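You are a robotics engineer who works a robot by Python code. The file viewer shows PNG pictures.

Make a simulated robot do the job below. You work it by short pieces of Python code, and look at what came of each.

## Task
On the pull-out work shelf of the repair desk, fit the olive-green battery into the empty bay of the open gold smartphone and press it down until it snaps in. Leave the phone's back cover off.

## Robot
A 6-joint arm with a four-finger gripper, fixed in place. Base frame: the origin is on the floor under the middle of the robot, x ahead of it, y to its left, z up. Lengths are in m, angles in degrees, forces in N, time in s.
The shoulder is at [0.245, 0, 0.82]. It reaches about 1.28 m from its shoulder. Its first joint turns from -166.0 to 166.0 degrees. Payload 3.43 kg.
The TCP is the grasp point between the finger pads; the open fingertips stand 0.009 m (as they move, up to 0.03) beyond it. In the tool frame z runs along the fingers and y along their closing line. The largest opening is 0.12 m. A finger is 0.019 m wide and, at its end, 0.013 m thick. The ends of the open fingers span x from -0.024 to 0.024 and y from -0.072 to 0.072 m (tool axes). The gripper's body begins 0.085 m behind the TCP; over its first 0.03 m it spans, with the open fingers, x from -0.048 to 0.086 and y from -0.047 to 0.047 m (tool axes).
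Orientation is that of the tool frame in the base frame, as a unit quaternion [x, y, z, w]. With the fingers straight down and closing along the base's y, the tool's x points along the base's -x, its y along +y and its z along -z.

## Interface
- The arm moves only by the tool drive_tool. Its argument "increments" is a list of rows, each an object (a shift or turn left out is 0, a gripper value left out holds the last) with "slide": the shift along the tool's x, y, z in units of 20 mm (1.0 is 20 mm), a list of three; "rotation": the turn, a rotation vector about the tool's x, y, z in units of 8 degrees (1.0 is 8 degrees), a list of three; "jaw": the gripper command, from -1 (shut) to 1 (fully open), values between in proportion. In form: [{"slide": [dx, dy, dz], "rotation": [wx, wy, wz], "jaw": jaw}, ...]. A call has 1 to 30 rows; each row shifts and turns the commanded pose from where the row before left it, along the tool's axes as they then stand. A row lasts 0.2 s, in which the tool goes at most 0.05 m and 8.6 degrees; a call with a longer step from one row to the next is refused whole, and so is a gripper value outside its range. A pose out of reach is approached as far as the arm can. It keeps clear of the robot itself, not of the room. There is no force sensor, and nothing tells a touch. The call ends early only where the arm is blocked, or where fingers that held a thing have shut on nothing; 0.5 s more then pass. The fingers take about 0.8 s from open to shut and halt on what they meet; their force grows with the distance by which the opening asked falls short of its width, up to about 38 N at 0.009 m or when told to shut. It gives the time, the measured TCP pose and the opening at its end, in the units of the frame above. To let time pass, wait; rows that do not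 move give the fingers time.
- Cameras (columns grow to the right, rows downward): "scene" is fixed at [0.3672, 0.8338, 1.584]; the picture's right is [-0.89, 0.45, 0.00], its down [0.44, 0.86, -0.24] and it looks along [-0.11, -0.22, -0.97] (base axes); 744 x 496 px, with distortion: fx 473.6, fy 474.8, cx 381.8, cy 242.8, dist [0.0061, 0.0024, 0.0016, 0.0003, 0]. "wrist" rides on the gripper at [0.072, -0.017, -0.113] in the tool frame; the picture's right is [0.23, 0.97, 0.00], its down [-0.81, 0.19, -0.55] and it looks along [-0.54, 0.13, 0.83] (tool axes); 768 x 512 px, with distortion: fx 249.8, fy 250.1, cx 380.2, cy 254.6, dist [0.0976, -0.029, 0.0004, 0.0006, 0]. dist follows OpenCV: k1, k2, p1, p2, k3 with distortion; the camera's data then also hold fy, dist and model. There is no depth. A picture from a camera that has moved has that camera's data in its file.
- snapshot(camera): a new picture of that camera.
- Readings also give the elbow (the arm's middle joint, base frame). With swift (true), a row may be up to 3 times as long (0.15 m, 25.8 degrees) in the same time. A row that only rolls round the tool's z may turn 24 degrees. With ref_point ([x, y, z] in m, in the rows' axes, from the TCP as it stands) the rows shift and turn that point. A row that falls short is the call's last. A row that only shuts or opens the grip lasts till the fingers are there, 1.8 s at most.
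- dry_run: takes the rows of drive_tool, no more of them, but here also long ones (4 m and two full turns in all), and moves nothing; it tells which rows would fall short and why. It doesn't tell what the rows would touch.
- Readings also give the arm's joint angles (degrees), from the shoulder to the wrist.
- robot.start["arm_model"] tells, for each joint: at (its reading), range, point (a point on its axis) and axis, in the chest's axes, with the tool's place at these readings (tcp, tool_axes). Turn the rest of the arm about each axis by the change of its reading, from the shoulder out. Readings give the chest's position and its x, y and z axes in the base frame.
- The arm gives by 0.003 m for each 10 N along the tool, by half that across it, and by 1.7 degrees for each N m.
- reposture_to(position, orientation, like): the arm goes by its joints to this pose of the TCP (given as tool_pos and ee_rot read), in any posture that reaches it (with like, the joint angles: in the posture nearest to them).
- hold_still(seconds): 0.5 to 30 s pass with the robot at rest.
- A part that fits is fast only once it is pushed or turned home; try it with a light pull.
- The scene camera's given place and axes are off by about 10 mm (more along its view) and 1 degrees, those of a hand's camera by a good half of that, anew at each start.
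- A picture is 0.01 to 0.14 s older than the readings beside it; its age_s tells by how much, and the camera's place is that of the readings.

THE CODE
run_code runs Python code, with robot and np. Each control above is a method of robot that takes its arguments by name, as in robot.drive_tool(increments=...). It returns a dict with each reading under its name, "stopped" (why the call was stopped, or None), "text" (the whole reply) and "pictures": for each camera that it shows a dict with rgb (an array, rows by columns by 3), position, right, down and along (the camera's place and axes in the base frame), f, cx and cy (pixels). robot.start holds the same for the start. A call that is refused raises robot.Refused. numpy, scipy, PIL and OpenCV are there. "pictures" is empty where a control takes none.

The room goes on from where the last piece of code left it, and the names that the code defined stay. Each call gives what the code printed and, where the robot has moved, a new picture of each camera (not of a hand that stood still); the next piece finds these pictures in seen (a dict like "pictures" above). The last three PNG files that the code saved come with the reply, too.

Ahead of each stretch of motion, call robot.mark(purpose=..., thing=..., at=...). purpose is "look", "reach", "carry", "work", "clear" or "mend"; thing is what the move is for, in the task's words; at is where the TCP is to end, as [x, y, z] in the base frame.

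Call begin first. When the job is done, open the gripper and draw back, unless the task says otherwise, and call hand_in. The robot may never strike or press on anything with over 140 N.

Request:
begin()

```text
The code runs in /workdir/runs/start0.
clock: 0.0
tool_pos: [0.0192, 0.4572, 0.9288]
ee_rot: [0.0, 1.0, 0.001, -0.001]
gripper_width: 0.1195
joint angles: [-117.8, -0.1, 0.0, 109.3, -0.7, 90.2, 117.8]
elbow: [0.2441, 0.002, 1.3185]
chest position: [0.2559, -0.0001, 0.8162]
chest axes: [[0.9999, 0.0, -0.0132], [0.0, 1.0, 0.0], [0.0132, 0.0, 0.9999]]
at 0 s; pictures: scene, wrist
```

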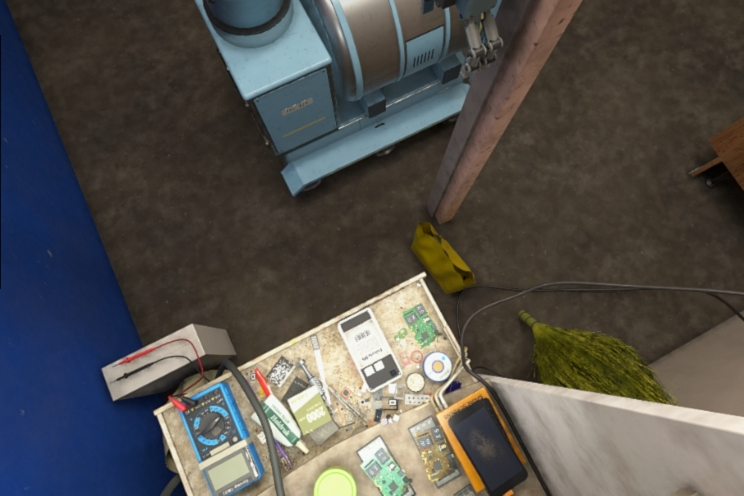

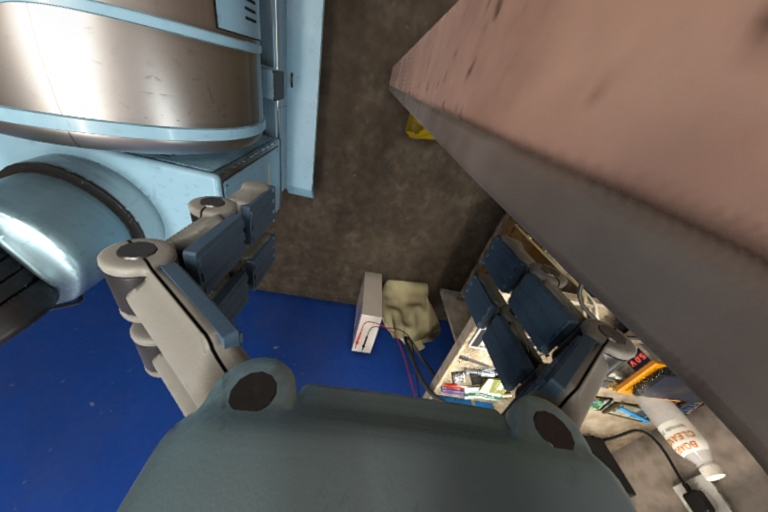

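```python
from PIL import Image
import cv2
s=robot.start
print({k:v for k,v in s.items() if k not in('pictures',)})
for c,p in s['pictures'].items(): print(c,{k:v for k,v in p.items() if k!='rgb'})
im=Image.fromarray(s['pictures']['scene']['rgb'])
im.crop((240,270,480,470)).resize((1200,1000),Image.BICUBIC).save('a.png')
im.resize((1488,992),Image.BICUBIC).save('b.png')
Image.fromarray(s['pictures']['wrist']['rgb']).resize((1536,1024),Image.BICUBIC).save('c.png')
```

```text
{'stopped': None, 'text': 'clock: 0.0\ntool_pos: [0.0192, 0.4572, 0.9288]\nee_rot: [0.0, 1.0, 0.001, -0.001]\ngripper_width: 0.1195\njoint angles: [-117.8, -0.1, 0.0, 109.3, -0.7, 90.2, 117.8]\nelbow: [0.2441, 0.002, 1.3185]\nchest position: [0.2559, -0.0001, 0.8162]\nchest axes: [[0.9999, 0.0, -0.0132], [0.0, 1.0, 0.0], [0.0132, 0.0, 0.9999]]', 'clock': 0.0, 'tool_pos': [0.0192, 0.4572, 0.9288], 'ee_rot': [0.0, 1.0, 0.001, -0.001], 'gripper_width': 0.1195, 'joint angles': [-117.8, -0.1, 0.0, 109.3, -0.7, 90.2, 117.8], 'elbow': [0.2441, 0.002, 1.3185], 'chest position': [0.2559, -0.0001, 0.8162], 'chest axes': [[0.9999, 0.0, -0.0132], [0.0, 1.0, 0.0], [0.0132, 0.0, 0.9999]], 'arm_model': {'at': [-117.83, -0.1, 0.0, 109.28, -0.66, 90.24, 117.84], 'range': [[-164.0, 164.0], [-52.0, 84.0], [0.0, 0.0], [28.0, 167.0], [-164.0, 164.0], [-115.0, 115.0], [-172.0, 172.0]], 'point': [[-0.0087, 0.0, -0.1566], [-0.0108, 0.0, 0.0034], [-0.0127, -0.0003, 0.1528], [-0.017, -0.0008, 0.5016], [-0.2097, 0.368, 0.3531], [-0.2564, 0.4564, 0.3525], [-0.2548, 0.4565, 0.2876]], 'axis': [[0.0132, 0.0, -0.9999], [0.0, 0.0, 0.0], [0.0, 0.0, 0.0], [0.0, 0.0, 0.0], [-0.4668, 0.8843, -0.0061], [-0.8841, -0.4668, -0.0231], [0.0252, 0.0017, -0.9997]], 'slides': [False, False, False, False, False, False, False], 'tcp': [-0.2503, 0.4568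, 0.1096], 'tool_axes': [[-0.9997, 0.0002, -0.0252], [0.0001, 1.0, 0.0017], [0.0252, 0.0017, -0.9997]]}}
scene {'position': array([0.3672, 0.8338, 1.584 ]), 'right': array([-0.8914,  0.4532,  0.    ]), 'down': array([ 0.4396,  0.8648, -0.2424]), 'along': array([-0.1099, -0.2161, -0.9702]), 'f': 473.6, 'cx': 381.8, 'cy': 242.8, 'fy': 474.8, 'dist': array([0.0061, 0.0024, 0.0016, 0.0003, 0.    ]), 'model': 'radial', 'age_s': 0.087}
wrist {'position': array([-0.0516,  0.4381,  1.0438]), 'right': array([-2.313e-01,  9.729e-01,  5.000e-04]), 'down': array([0.8107, 0.1925, 0.553 ]), 'along': array([ 0.5379,  0.1283, -0.8332]), 'f': 249.8, 'cx': 380.2, 'cy': 254.6, 'fy': 250.1, 'dist': array([ 0.0976, -0.029 ,  0.0004,  0.0006,  0.    ]), 'model': 'radial', 'age_s': 0.1}
at 0 s; pictures: a.png, b.png, c.png
```

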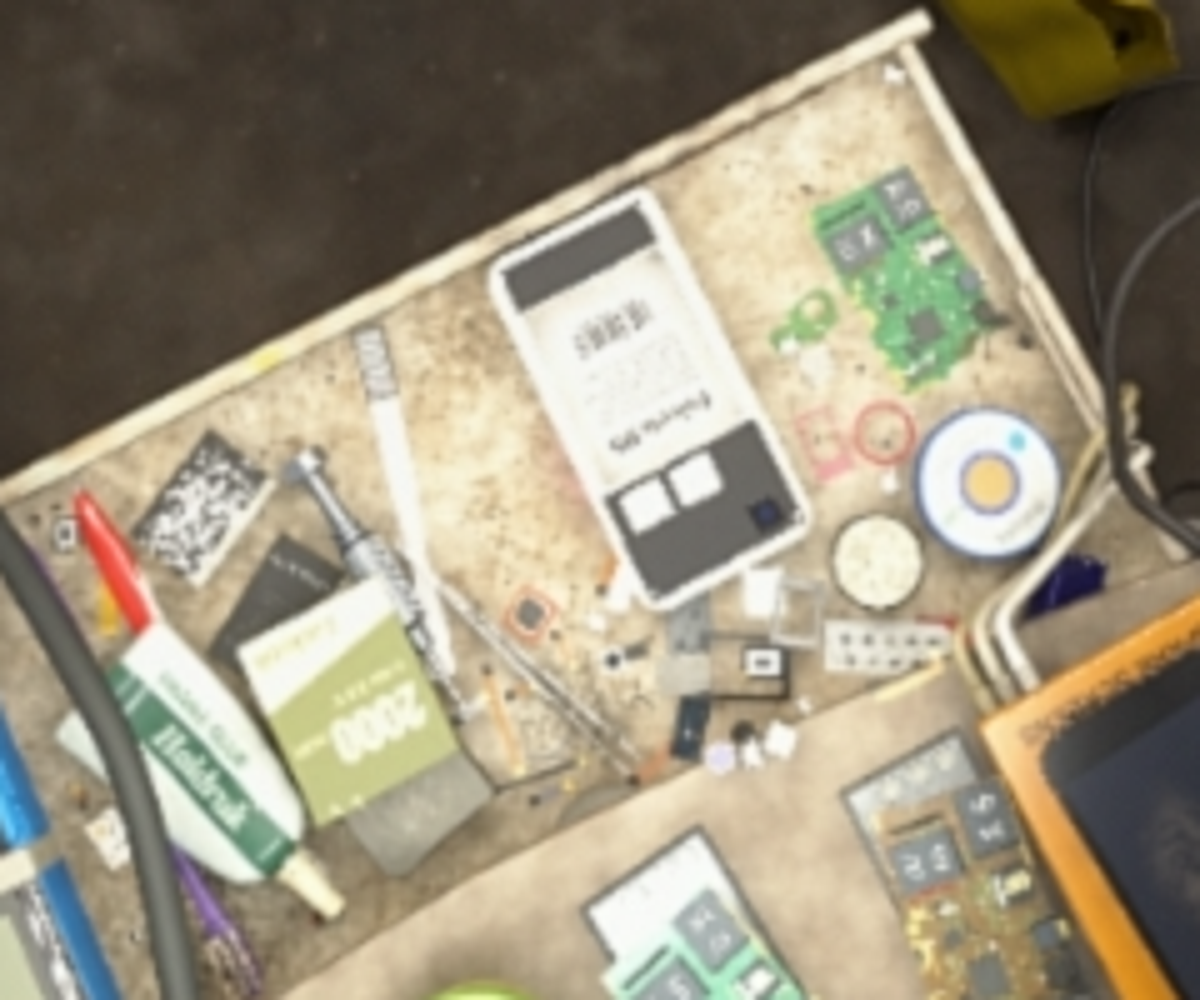

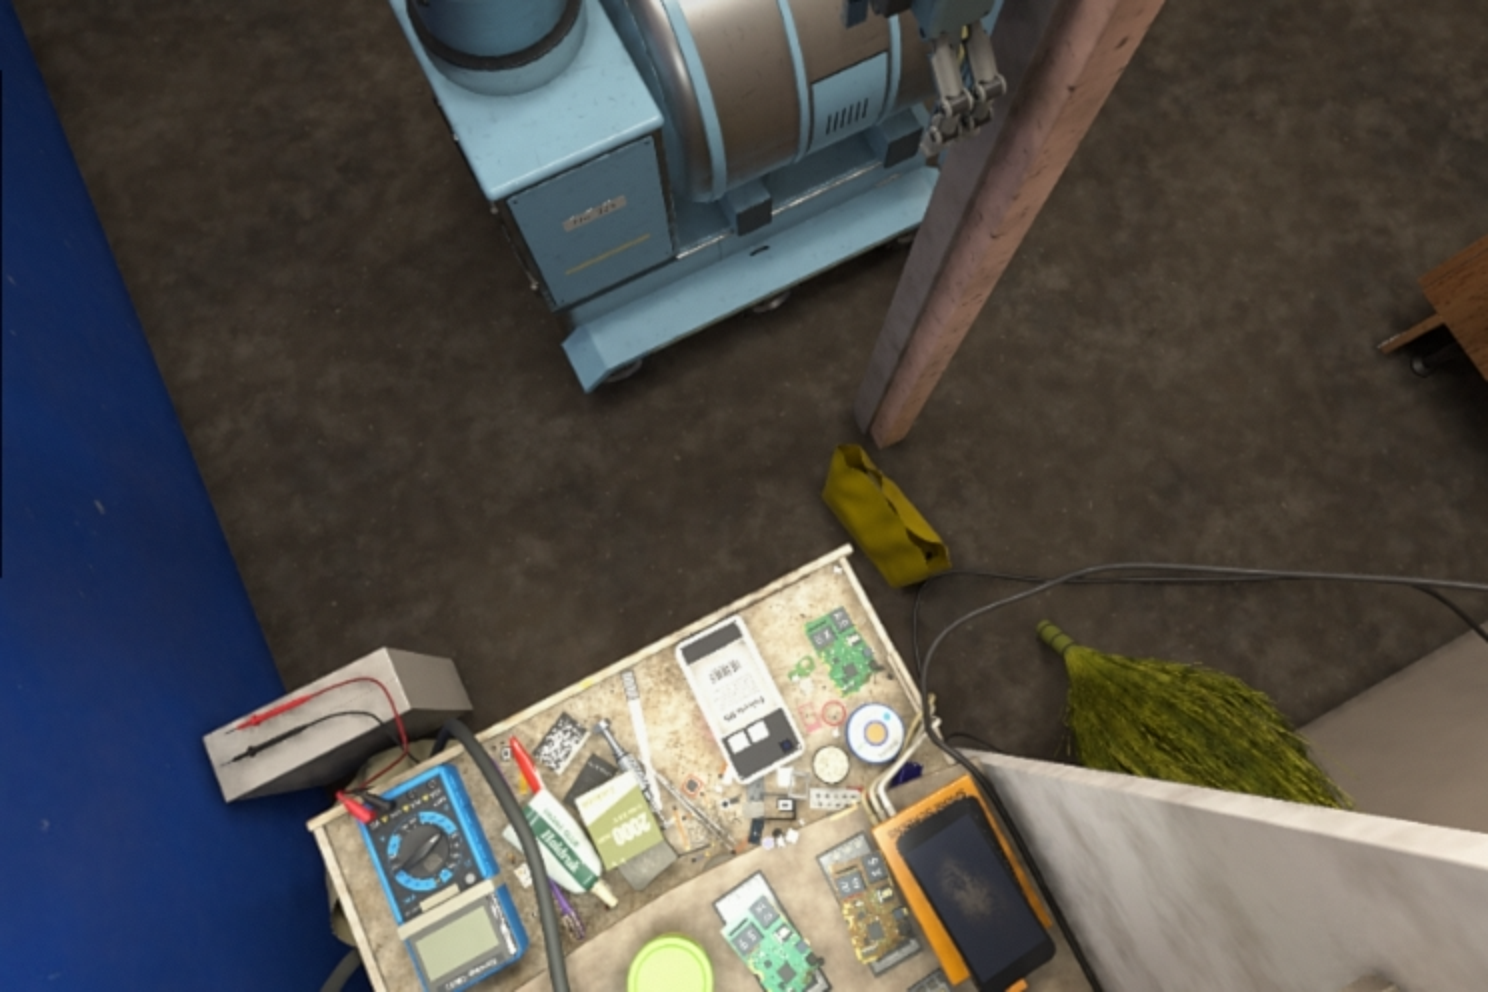

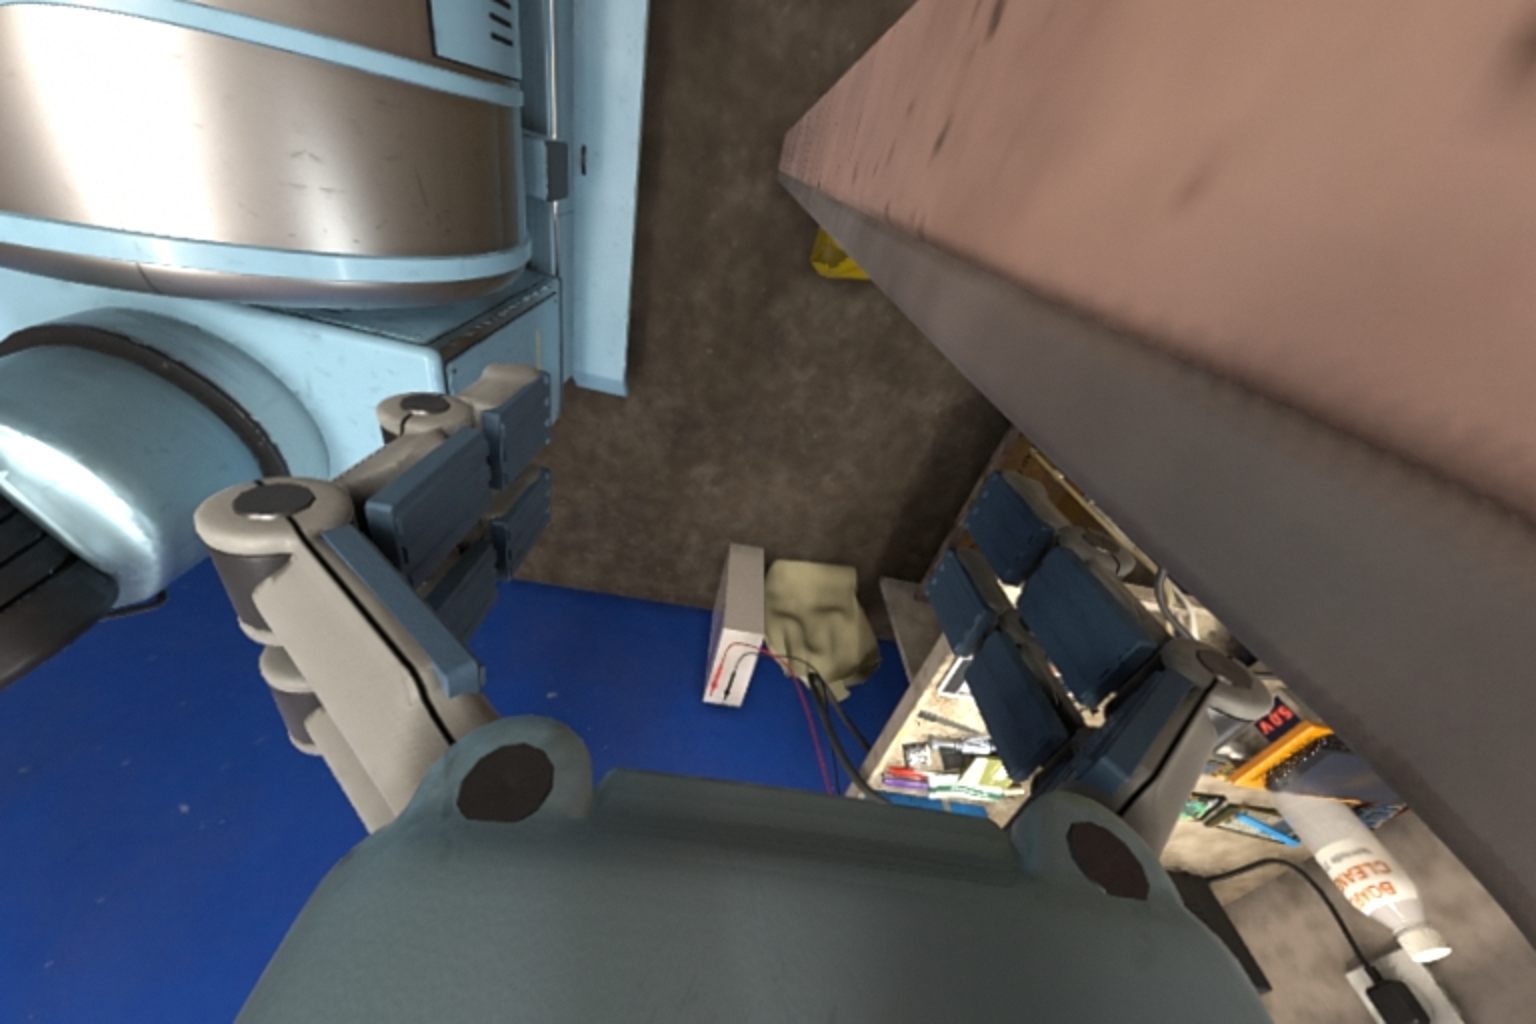

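```python
from scipy.spatial.transform import Rotation as Rot
from scipy.optimize import least_squares
np.set_printoptions(precision=4,suppress=True)
def KD(p): return np.array([[p['f'],0,p['cx']],[0,p.get('fy',p['f']),p['cy']],[0,0,1.]]),np.array(p['dist'],float)
def CR(p): return np.array([p['right'],p['down'],p['along']],float)
def ray(p,uv):
    K,D=KD(p)
    n=cv2.undistortPointsIter(np.array(uv,float).reshape(-1,1,2),K,D,None,None,(3,100,1e-10)).reshape(-1,2)
    d=np.c_[n,np.ones(len(n))]@CR(p)
    d/=np.linalg.norm(d,axis=1)[:,None]
    return d if np.ndim(uv)>1 else d[0]
def onz(p,uv,z):
    d=ray(p,uv);o=np.array(p['position'])
    return o+d*((z-o[2])/d[...,2])[...,None]
def proj(p,P):
    K,D=KD(p);P=np.array(P,float)
    c=(P.reshape(-1,3)-p['position'])@CR(p).T
    x=c[:,0]/c[:,2];y=c[:,1]/c[:,2];r2=x*x+y*y
    k=1+D[0]*r2+D[1]*r2**2+D[4]*r2**3
    u=x*k+2*D[2]*x*y+D[3]*(r2+2*x*x);v=y*k+D[2]*(r2+2*y*y)+2*D[3]*x*y
    return np.c_[u*K[0,0]+K[0,2],v*K[1,1]+K[1,2]].reshape(P.shape[:-1]+(2,))
def tri(obs):
    A=np.zeros((3,3));b=np.zeros(3)
    for p,uv in obs:
        d=ray(p,uv);M=np.eye(3)-np.outer(d,d);A+=M;b+=M@p['position']
    X=np.linalg.solve(A,b)
    return X,[np.round(proj(p,X)-uv,1) for p,uv in obs]
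def crop(p,box,k,name,grid=0):
    im=Image.fromarray(p['rgb']).crop(box).resize(((box[2]-box[0])*k,(box[3]-box[1])*k),Image.BICUBIC)
    im.save(name)
S0=s['pictures']['scene'];W0=s['pictures']['wrist']
crop(W0,(410,300,540,420),9,'a.png')
print('post base',onz(S0,[(428,208),(440,224),(452,219)],0))
print('post wrist',onz(W0,[(390,88),(391,68)],0))
print('glue tip',tri([(S0,(256.5,369)),(W0,(442,386))]))
print('tweezer end',tri([(S0,(313.5,336)),(W0,(460,357))]))
```

```text
post base [[-0.0138  0.4425  0.    ]
 [-0.0234  0.5128  0.    ]
 [-0.0694  0.5158  0.    ]]
post wrist [[-0.0452  0.4741  0.    ]
 [-0.096   0.464   0.    ]]
glue tip (array([0.5759, 0.7483, 0.6643]), [array([5.2, 2.9]), array([-3.8,  1.6])])
tweezer end (array([0.4523, 0.7447, 0.663 ]), [array([7.3, 3.4]), array([-5.8,  2.4])])
at 0 s; pictures: a.png
```

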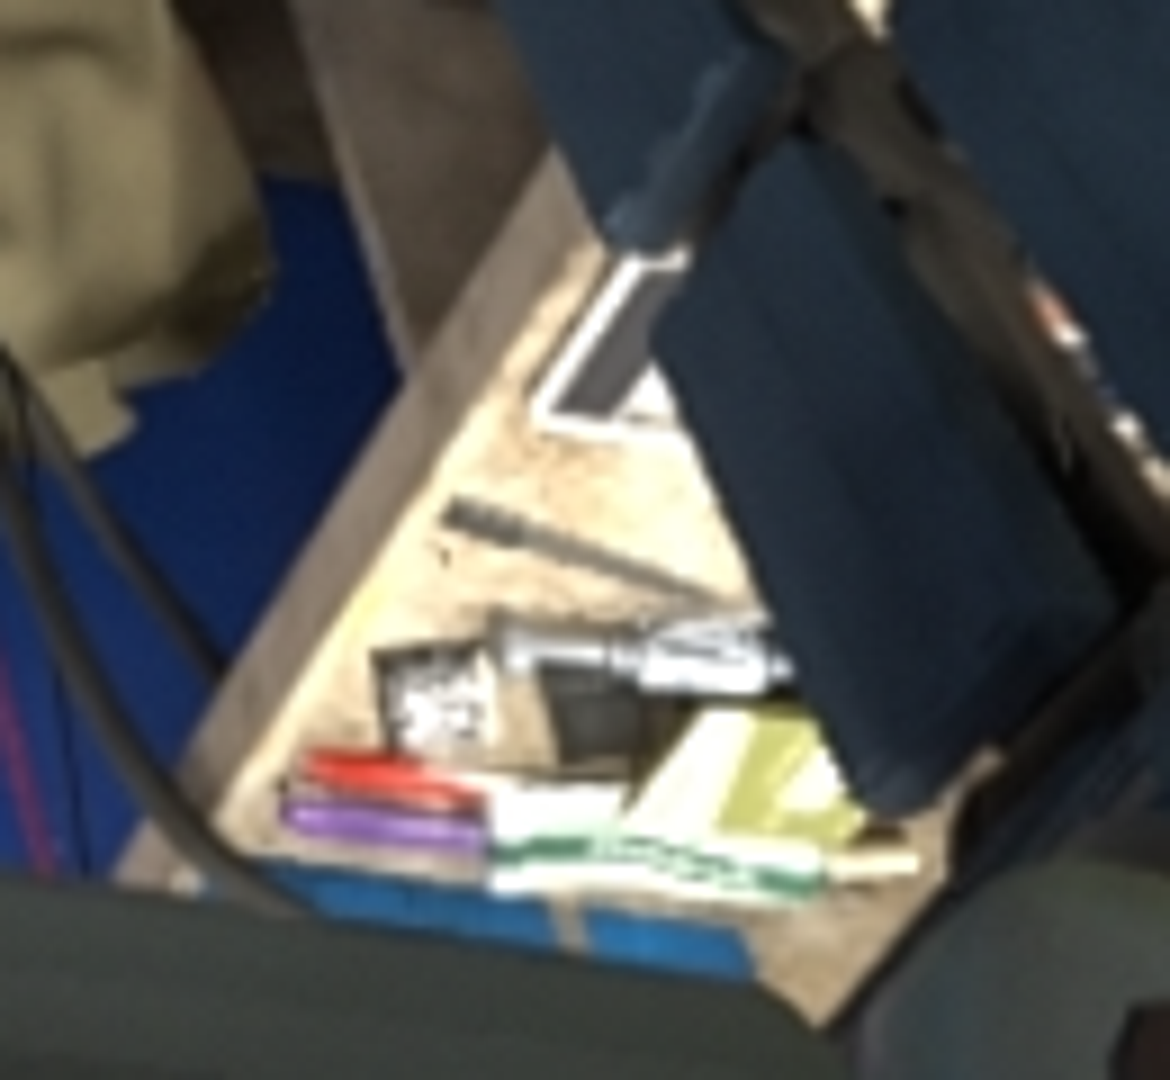

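```python
f=lambda L:np.array(L)/5+[240,270]-0.5
for n,L,z in [('batt',[(237,652),(378,578),(460,745),(315,828)],.675),('bay',[(515,312),(657,238),(752,420),(607,497)],.67),('phone',[(485,265),(648,183),(815,530),(650,615)],.67),('desk edge',[(700,755),(290,995),(940,665)],.76),('desk edge',[(700,755),(290,995),(940,665)],.8),('shelf front',[(0,485),(925,15)],.68),('hose',[(0,520),(100,700),(170,990)],.76)]:
    print(n,onz(S0,f(L),z))
for n,L in [('A',[(400,59),(430,29),(458,1)]),('B',[(450,115),(600,185),(760,260)]),('C',[(450,152),(600,308),(760,468)])]:
    d=ray(W0,L);print(n,np.degrees(np.arctan2(d[:,1],d[:,0])),d)
print(onz(S0,[(480,377),(744,425)],1.0),onz(S0,[(480,377),(744,425)],1.2))
Image.fromarray(S0['rgb']).crop((90,300,400,496)).resize((1550,980),Image.BICUBIC).save('a.png')
Image.fromarray(S0['rgb']).crop((400,0,620,240)).resize((1100,1200),Image.BICUBIC).save('b.png')
crop(W0,(540,260,768,512),5,'c.png')
```

```text
batt [[0.552  0.8153 0.675 ]
 [0.4953 0.8153 0.675 ]
 [0.4932 0.881  0.675 ]
 [0.5515 0.8826 0.675 ]]
bay [[0.409  0.7514 0.67  ]
 [0.3485 0.751  0.67  ]
 [0.3469 0.8275 0.67  ]
 [0.4078 0.8278 0.67  ]]
phone [[0.4115 0.7303 0.67  ]
 [0.3422 0.7307 0.67  ]
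 [0.3442 0.8734 0.67  ]
 [0.4122 0.8724 0.67  ]]
desk edge [[0.4127 0.915  0.76  ]
 [0.562  0.9195 0.76  ]
 [0.3294 0.926  0.76  ]]
desk edge [[0.4105 0.911  0.8   ]
 [0.5525 0.9154 0.8   ]
 [0.3312 0.9215 0.8   ]]
shelf front [[0.605  0.7224 0.68  ]
 [0.2179 0.7226 0.68  ]]
hose [[0.5883 0.7427 0.76  ]
 [0.581  0.8102 0.76  ]
 [0.5956 0.9008 0.76  ]]
A [146.2124 143.344  142.6542] [[-0.0689  0.0461 -0.9966]
 [-0.1488  0.1107 -0.9827]
 [-0.2126  0.1622 -0.9636]]
B [82.7435 81.5124 81.3308] [[ 0.0313  0.2459 -0.9688]
 [ 0.0997  0.668  -0.7375]
 [ 0.1325  0.8691 -0.4765]]
C [64.8259 62.4705 62.9941] [[ 0.134   0.2851 -0.9491]
 [ 0.3867  0.7418 -0.5479]
 [ 0.445   0.8732 -0.1988]]
[[0.2714 0.9021 1.    ]
 [0.0266 1.0847 1.    ]] [[0.3042 0.8787 1.2   ]
 [0.1432 0.9988 1.2   ]]
at 0 s; pictures: a.png, b.png, c.png
```

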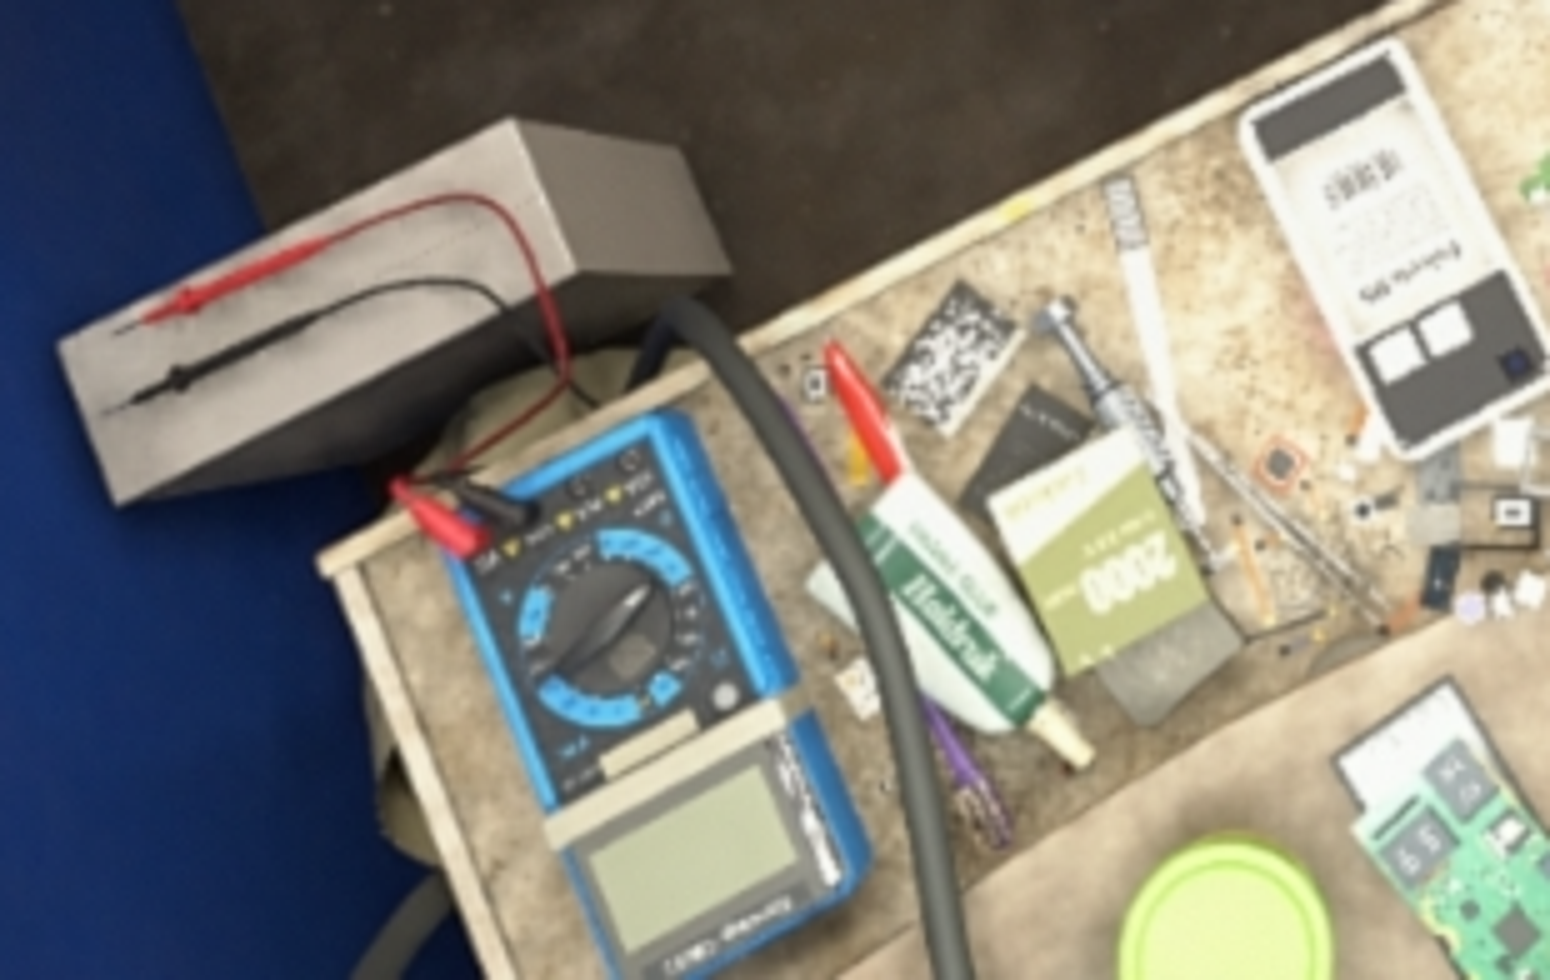

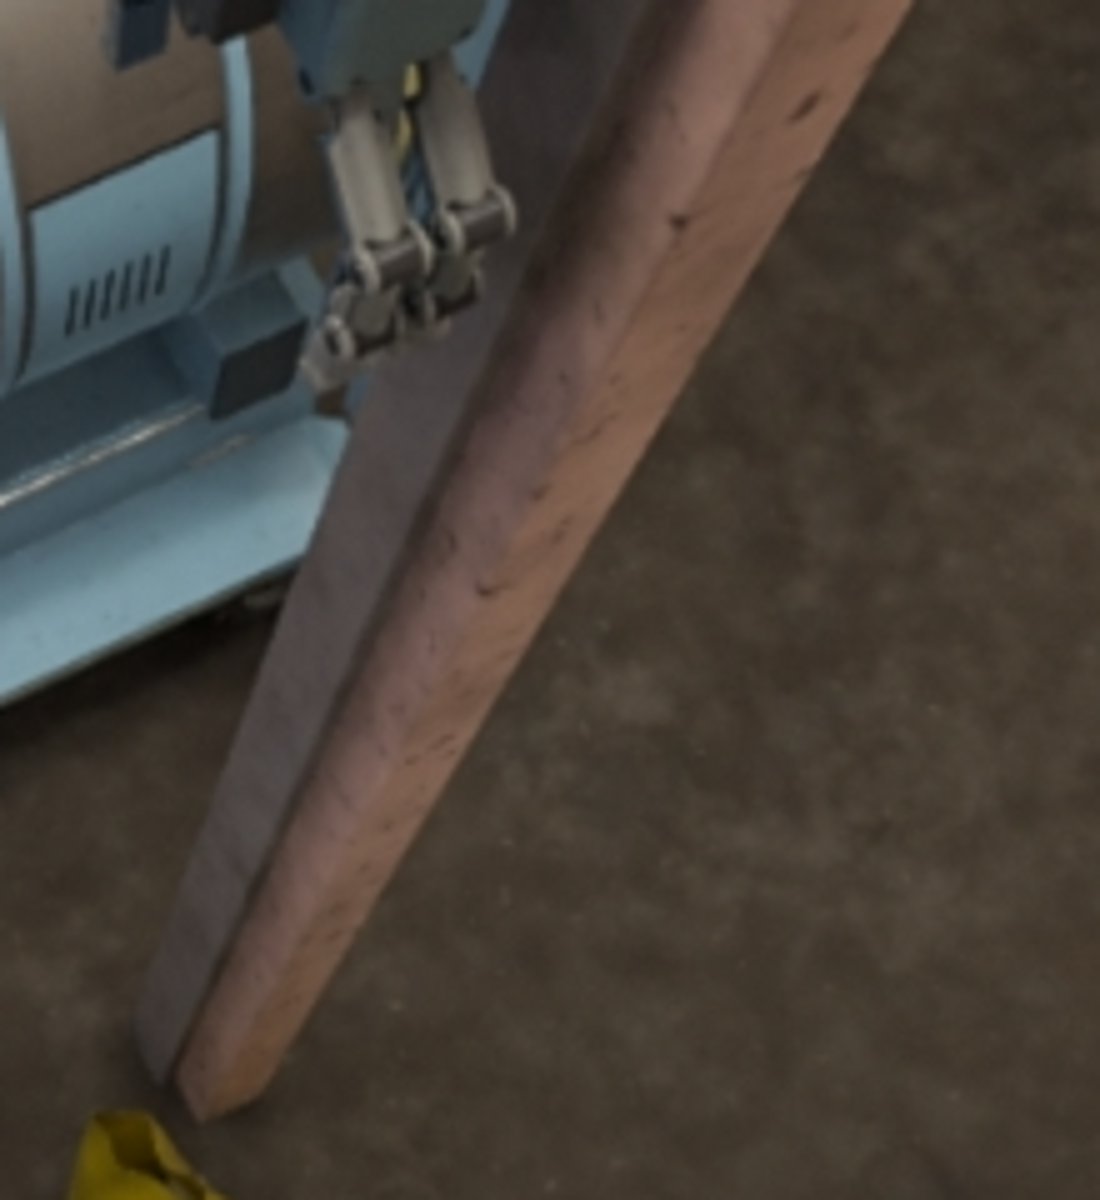

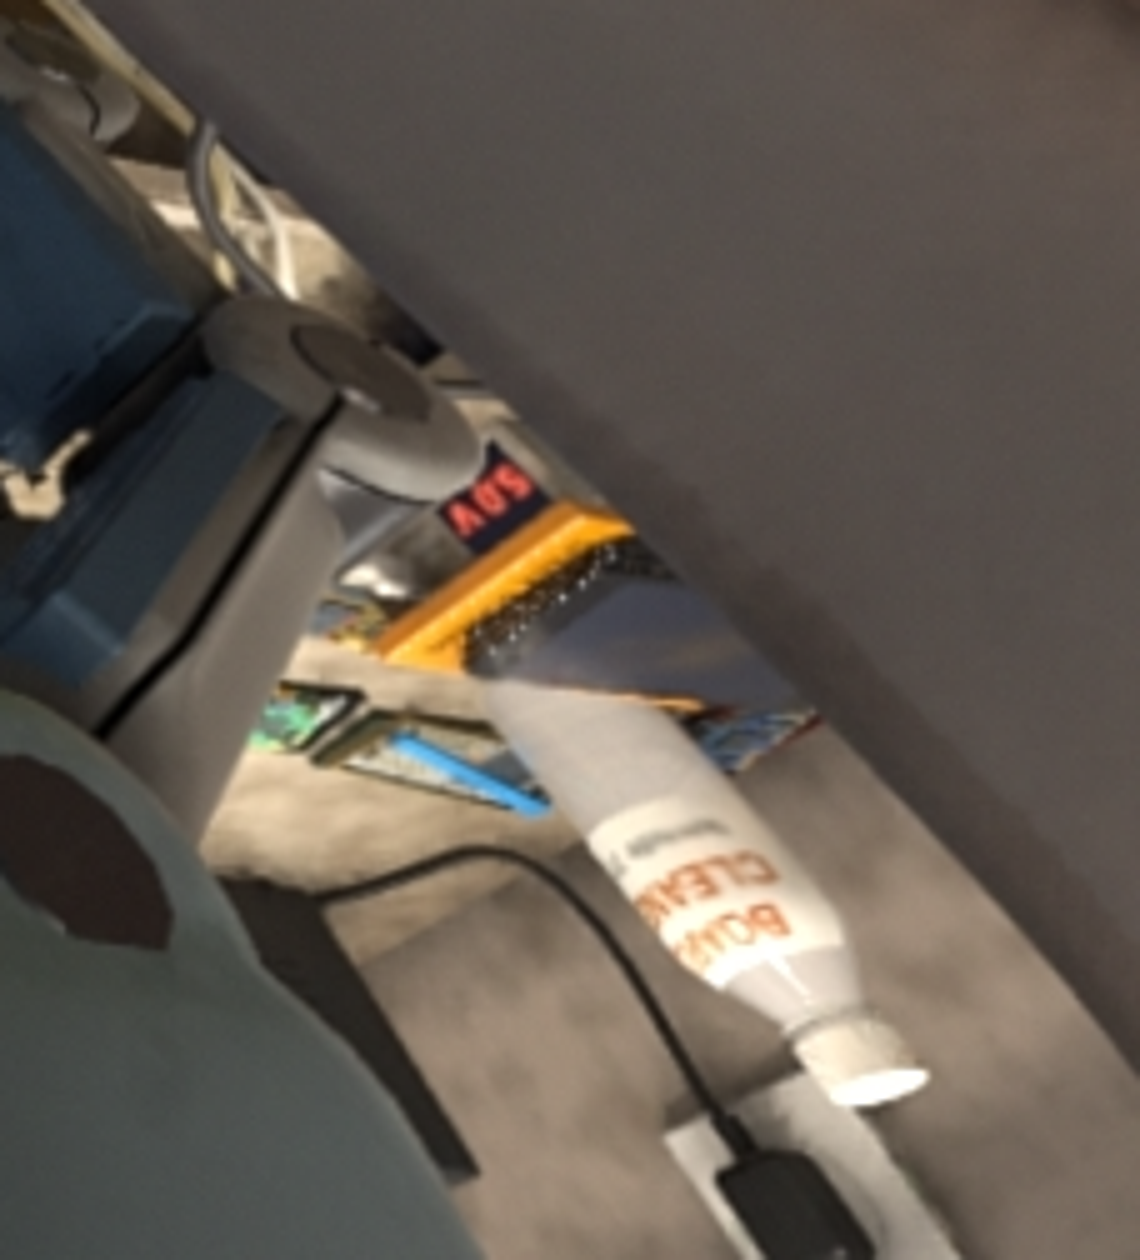

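```python
cmdP=np.array(s['tool_pos']);cmdR=Rot.from_quat(s['ee_rot'])
R0=Rot.from_quat([0,1,0,0])
def jaw(w): return float(np.clip(w/0.06-1,-1,1))
def mkrows(poses,P=None,R=None):
    P=cmdP if P is None else P;R=cmdR if R is None else R
    rows=[]
    for t in poses:
        p,r=np.array(t[0],float),t[1]
        row={'slide':(R.inv().apply(p-P)/0.02).tolist(),'rotation':(np.degrees((R.inv()*r).as_rotvec())/8).tolist()}
        if len(t)>2 and t[2] is not None: row['jaw']=jaw(t[2])
        rows.append(row);P,R=p,r
    return rows
def go(poses):
    global cmdP,cmdR,last
    last=robot.drive_tool(increments=mkrows(poses))
    cmdP,cmdR=np.array(poses[-1][0],float),poses[-1][1]
    print(last['text']);print('stopped',last['stopped'],'cmd',cmdP,'err mm',1000*(np.array(last['tool_pos'])-cmdP),'rot err',np.degrees((Rot.from_quat(last['ee_rot'])*cmdR.inv()).as_rotvec()))
    return last
def bez(ctrl,R1,n,w0=None,w1=None):
    C=[cmdP]+[np.array(c,float) for c in ctrl]
    def B(t):
        q=list(C)
        while len(q)>1:q=[a+(b-a)*t for a,b in zip(q,q[1:])]
        return q[0]
    ts=np.linspace(0,1,400);pts=np.array([B(t) for t in ts]);L=np.r_[0,np.cumsum(np.linalg.norm(np.diff(pts,axis=0),axis=1))]+ts*1e-9
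    dv=(R1*cmdR.inv()).as_rotvec();out=[]
    for i in range(1,n+1):
        u=i/n;e=u*u*(3-2*u)
        out.append((B(np.interp(e*L[-1],L,ts)),Rot.from_rotvec(dv*e)*cmdR,None if w1 is None else w0+(w1-w0)*u))
    return out
ps=bez([(0.25,0.46,0.93),(0.39,0.77,0.80)],R0,18)
print(robot.dry_run(increments=mkrows(ps))['text'])
robot.mark(purpose='reach',thing='olive-green battery',at=[0.39,0.77,0.80])
go(ps);
```

```text
every row is in reach
clock: 4.8
tool_pos: [0.389, 0.7684, 0.8017]
ee_rot: [0.0, 1.0, 0.001, -0.001]
gripper_width: 0.1195
joint angles: [-80.4, 33.9, 0.0, 114.6, -0.6, 89.8, 80.4]
elbow: [0.2901, 0.2733, 1.235]
joints allow a turn about the tool's z of: [90.0, -250.0]
chest position: [0.2559, -0.0001, 0.8162]
chest axes: [[0.9999, 0.0, -0.0132], [0.0, 1.0, -0.0001], [0.0132, 0.0001, 0.9999]]
stopped None cmd [0.39 0.77 0.8 ] err mm [-1.  -1.6  1.7] rot err [0.1146 0.1146 0.    ]
at 5 s; pictures: scene, wrist
```

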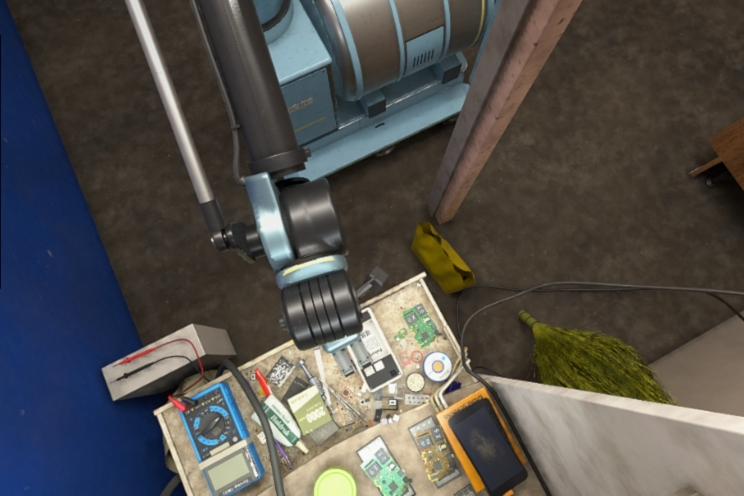

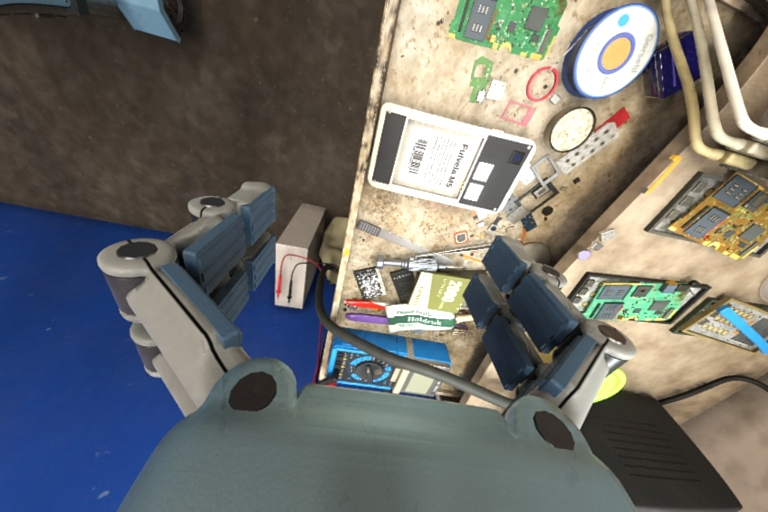

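```python
W1=seen['wrist'];S1=seen['scene'];L1=last
def avg(cam,n=6):
    ps=[robot.snapshot(camera=cam) for i in range(n)]
    p=dict(ps[-1]['pictures'][cam]);p['rgb']=np.mean([q['pictures'][cam]['rgb'] for q in ps],0).round().astype(np.uint8)
    print([q['pictures'][cam]['position'] for q in (ps[0],ps[-1])],ps[-1]['text'])
    return p
print(W1['position'])
W1=avg('wrist',4)
crop(W1,(355,90,545,225),8,'a.png')
crop(W1,(335,225,525,355),8,'b.png')
```

```text
[0.3176 0.7523 0.9163]
[array([0.3176, 0.7523, 0.9163]), array([0.3176, 0.7523, 0.9163])] taken
at 5 s; pictures: a.png, b.png
```

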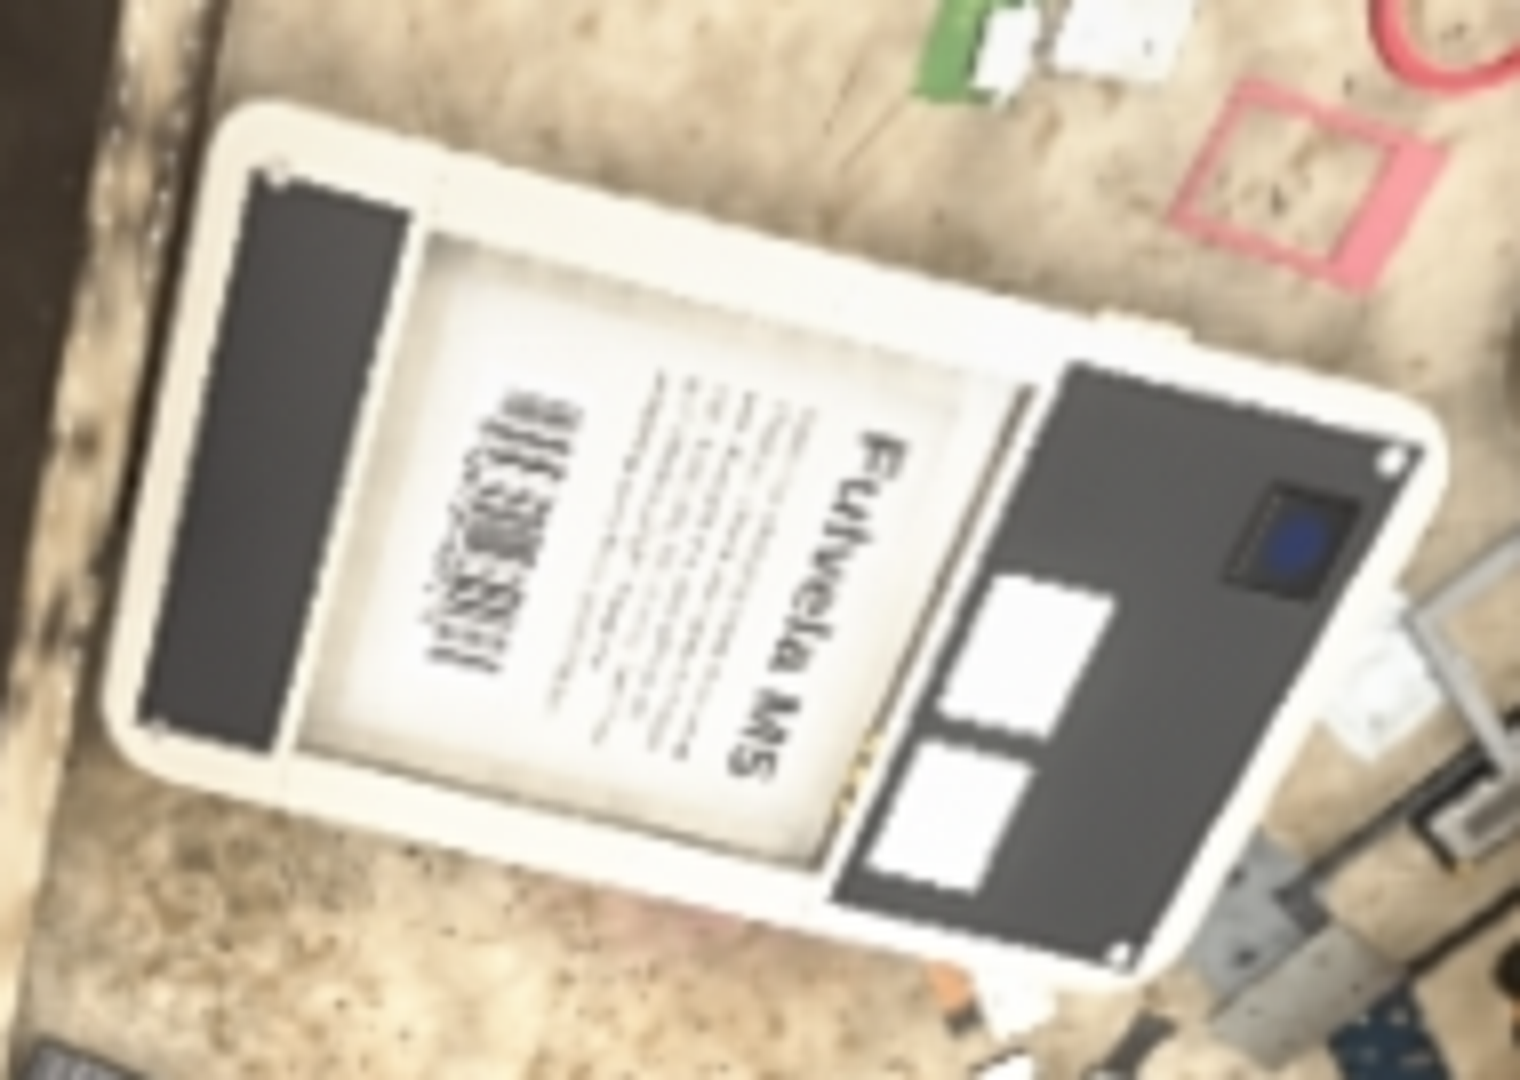

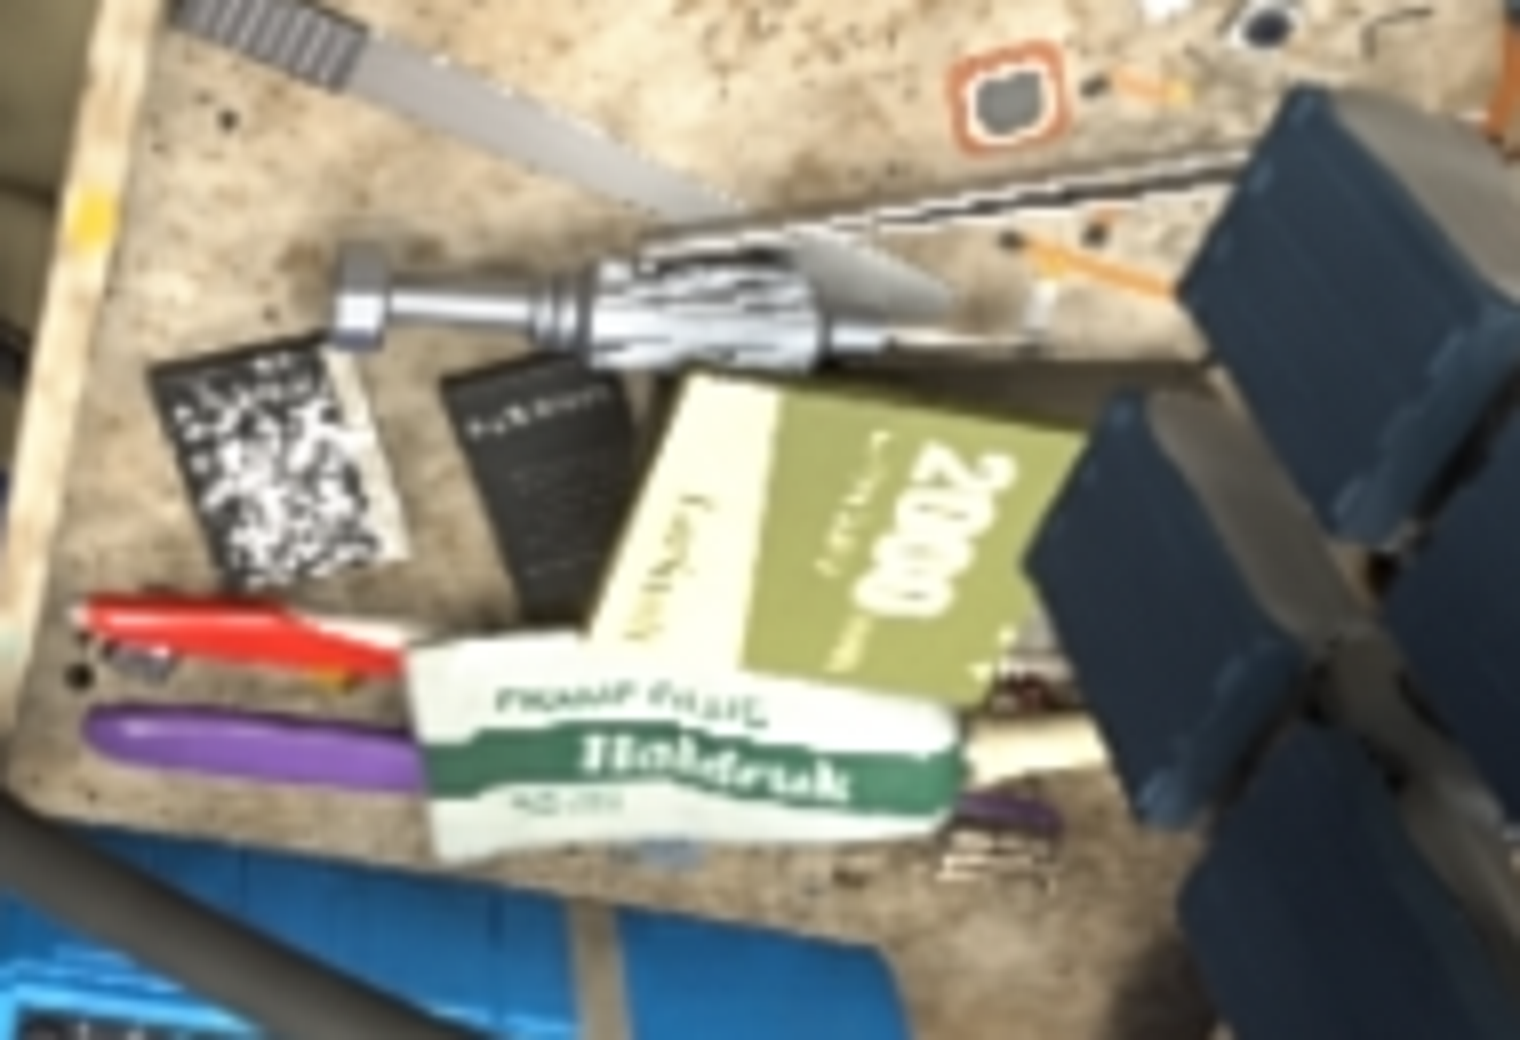

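```python
def cp(x0,y0,k): return lambda u,v:np.array([x0+u/k-0.5,y0+v/k-0.5])
sA=cp(240,270,5);w0=cp(410,300,9);wa=cp(355,90,8);wb=cp(335,225,8)
V={'S':S0,'W0':W0,'W1':W1}
PT={
'redtip':{'S':sA(80,492),'W0':w0(297,768),'W1':wb(78,615)},
'twz':{'S':sA(368,330),'W0':w0(447,512),'W1':wb(178,8)},
'ph_a':{'S':sA(499,272),'W0':w0(549,413),'W1':wa(137,718)},
'ph_b':{'S':sA(520,314),'W0':w0(612,418),'W1':wa(272,755)},
'ph_c':{'S':sA(638,202),'W0':w0(643,268),'W1':wa(253,167)},
'ph_d':{'S':sA(657,240),'W1':wa(414,211)},
'ph_e':{'S':sA(753,420),'W1':wa(1072,360)},
'ph_f':{'S':sA(605,496),'W1':wa(828,900)},
'ph_g':{'S':sA(657,600),'W1':wa(1133,972)},
'ph_h':{'S':sA(803,524),'W1':wa(1427,447)},
'b_fl':{'S':sA(378,578),'W0':w0(703,708),'W1':wb(692,372)},
'b_fr':{'S':sA(237,652),'W0':w0(622,822),'W1':wb(585,640)},
'b_rr':{'S':sA(315,828),'W1':wb(985,712)},
'b_s1':{'S':sA(396,612),'W0':w0(755,712),'W1':wb(780,388)},
'b_s2':{'S':sA(266,715),'W0':w0(715,832),'W1':wb(742,668)},
'nozzle':{'S':sA(335,912),'W0':w0(918,862)},
'chip':{'S':sA(530,614),'W1':wb(1008,100)},
'dk1':{'S':sA(283,533),'W0':w0(537,668),'W1':wb(440,382)},
'qr1':{'S':sA(212,430),'W0':w0(372,655),'W1':wb(150,372)},
'qr2':{'S':sA(195,588),'W0':w0(497,745),'W1':wb(408,555)},
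'yel':{'S':sA(266,360),'W1':wb(92,220)},
'tubeC':{'S':sA(158,622),'W0':w0(488,790),'W1':wb(408,650)},
'tubeD':{'S':sA(57,735),'W0':w0(495,892),'W1':wb(443,862)},
}
for n,o in PT.items():
    print(n,tri([(V[k],uv) for k,uv in o.items()]), tri([(V[k],uv) for k,uv in o.items() if k!='S']) if len(o)==3 else '')
crop(W1,(540,130,768,420),5,'a.png')
crop(S0,(300,380,520,496),7,'b.png')
```

```text
redtip (array([0.5764, 0.7525, 0.6585]), [array([7.6, 6.1]), array([-3.3,  1. ]), array([-6.4,  1.6])]) (array([0.5727, 0.7608, 0.6569]), [array([-0. ,  0.1]), array([ 0.1, -0.1])])
twz (array([0.4532, 0.7482, 0.6586]), [array([8.3, 5.9]), array([-4.2,  1.8]), array([-7.6,  0.5])]) (array([0.4509, 0.7578, 0.6548]), [array([-0.6,  0.5]), array([ 1.3, -1. ])])
ph_a (array([0.3974, 0.7521, 0.6664]), [array([9. , 5.6]), array([-3.9,  1.8]), array([-10.5,   2. ])]) (array([0.3944, 0.762 , 0.6618]), [array([0., 0.]), array([-0., -0.])])
ph_b (array([0.3972, 0.7696, 0.6656]), [array([8.9, 5.6]), array([-3.9,  2.2]), array([-10.2,   1. ])]) (array([0.3956, 0.7804, 0.6591]), [array([-0.2,  0.1]), array([ 0.4, -0.2])])
ph_c (array([0.3383, 0.7514, 0.6684]), [array([8.7, 5. ]), array([-3.4,  2. ]), array([-13.1,   2.6])]) (array([0.335 , 0.7611, 0.663 ]), [array([ 0.6, -0.2]), array([-1.3,  0.8])])
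ph_d (array([0.3392, 0.7646, 0.7598]), [array([ 7.2, -0.5]), array([-14.2,  21. ])]) 
ph_e (array([0.3383, 0.8299, 0.723 ]), [array([ 5.3, -1.6]), array([-9.1, 14.1])]) 
ph_f (array([0.3963, 0.8342, 0.6999]), [array([7. , 0.7]), array([-11.6,   9.4])]) 
ph_g (array([0.3962, 0.8728, 0.7002]), [array([ 6.3, -0.1]), array([-10.3,   8.8])]) 
ph_h (array([0.3388, 0.8692, 0.7128]), [array([ 5. , -1.8]), array([-9.2, 12.7])]) 
b_fl (array([0.4836, 0.8306, 0.6825]), [array([8.8, 5. ]), array([-3. ,  1.9]), array([-8.7,  1.3])]) (array([0.4849, 0.8425, 0.6751]), [array([ 0.1, -0. ]), array([-0.2,  0.1])])
b_fr (array([0.5397, 0.8314, 0.6827]), [array([9.1, 5.4]), array([-3.3,  1.4]), array([-7.5,  1.7])]) (array([0.5388, 0.8417, 0.6781]), [array([-0.,  0.]), array([ 0., -0.])])
b_rr (array([0.5389, 0.8929, 0.6896]), [array([7.6, 3.3]), array([-10.8,   4.3])]) 
b_s1 (array([0.4823, 0.8442, 0.6829]), [array([9.1, 4.9]), array([-3.3,  2.2]), array([-8.2,  0.7])]) (array([0.4846, 0.8572, 0.6743]), [array([-0.2,  0.1]), array([ 0.4, -0.2])])
b_s2 (array([0.5373, 0.8565, 0.6844]), [array([10.1,  5.5]), array([-3.8,  2. ]), array([-7.7,  1.2])]) (array([0.5385, 0.8695, 0.6774]), [array([-0.3,  0.2]), array([ 0.7, -0.5])])
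nozzle (array([0.5462, 0.9215, 0.6778]), [array([7.7, 3. ]), array([-5.5,  1.7])]) 
chip (array([0.4401, 0.8604, 0.6776]), [array([7.3, 1.5]), array([-11.,   7.])]) 
dk1 (array([0.5118, 0.8009, 0.659 ]), [array([8.9, 5.6]), array([-3.5,  1.5]), array([-7.5,  1.7])]) (array([0.5098, 0.8109, 0.6548]), [array([-0.1,  0.1]), array([ 0.2, -0.2])])
qr1 (array([0.5223, 0.7551, 0.656 ]), [array([8.3, 6.2]), array([-3.7,  1.3]), array([-7.2,  1.4])]) (array([0.5193, 0.7644, 0.6533]), [array([-0.2,  0.2]), array([ 0.4, -0.4])])
qr2 (array([0.5493, 0.8044, 0.6596]), [array([9. , 5.9]), array([-3.4,  1.3]), array([-7.3,  1.8])]) (array([0.5473, 0.8144, 0.6557]), [array([0., 0.]), array([ 0., -0.])])
yel (array([0.5005, 0.7362, 0.6481]), [array([4.6, 5.9]), array([-11.3,   0.7])]) 
tubeC (array([0.5666, 0.8087, 0.6631]), [array([8.4, 5.9]), array([-3. ,  1.4]), array([-7.1,  1.1])]) (array([0.5676, 0.8195, 0.6573]), [array([-0. ,  0.1]), array([ 0.1, -0.1])])
tubeD (array([0.6138, 0.8282, 0.6665]), [array([8.8, 6. ]), array([-3.5,  1.7]), array([-5.9,  0.9])]) (array([0.6123, 0.8381, 0.6628]), [array([-0.3,  0.5]), array([ 0.6, -0.8])])
at 5 s; pictures: a.png, b.png
```

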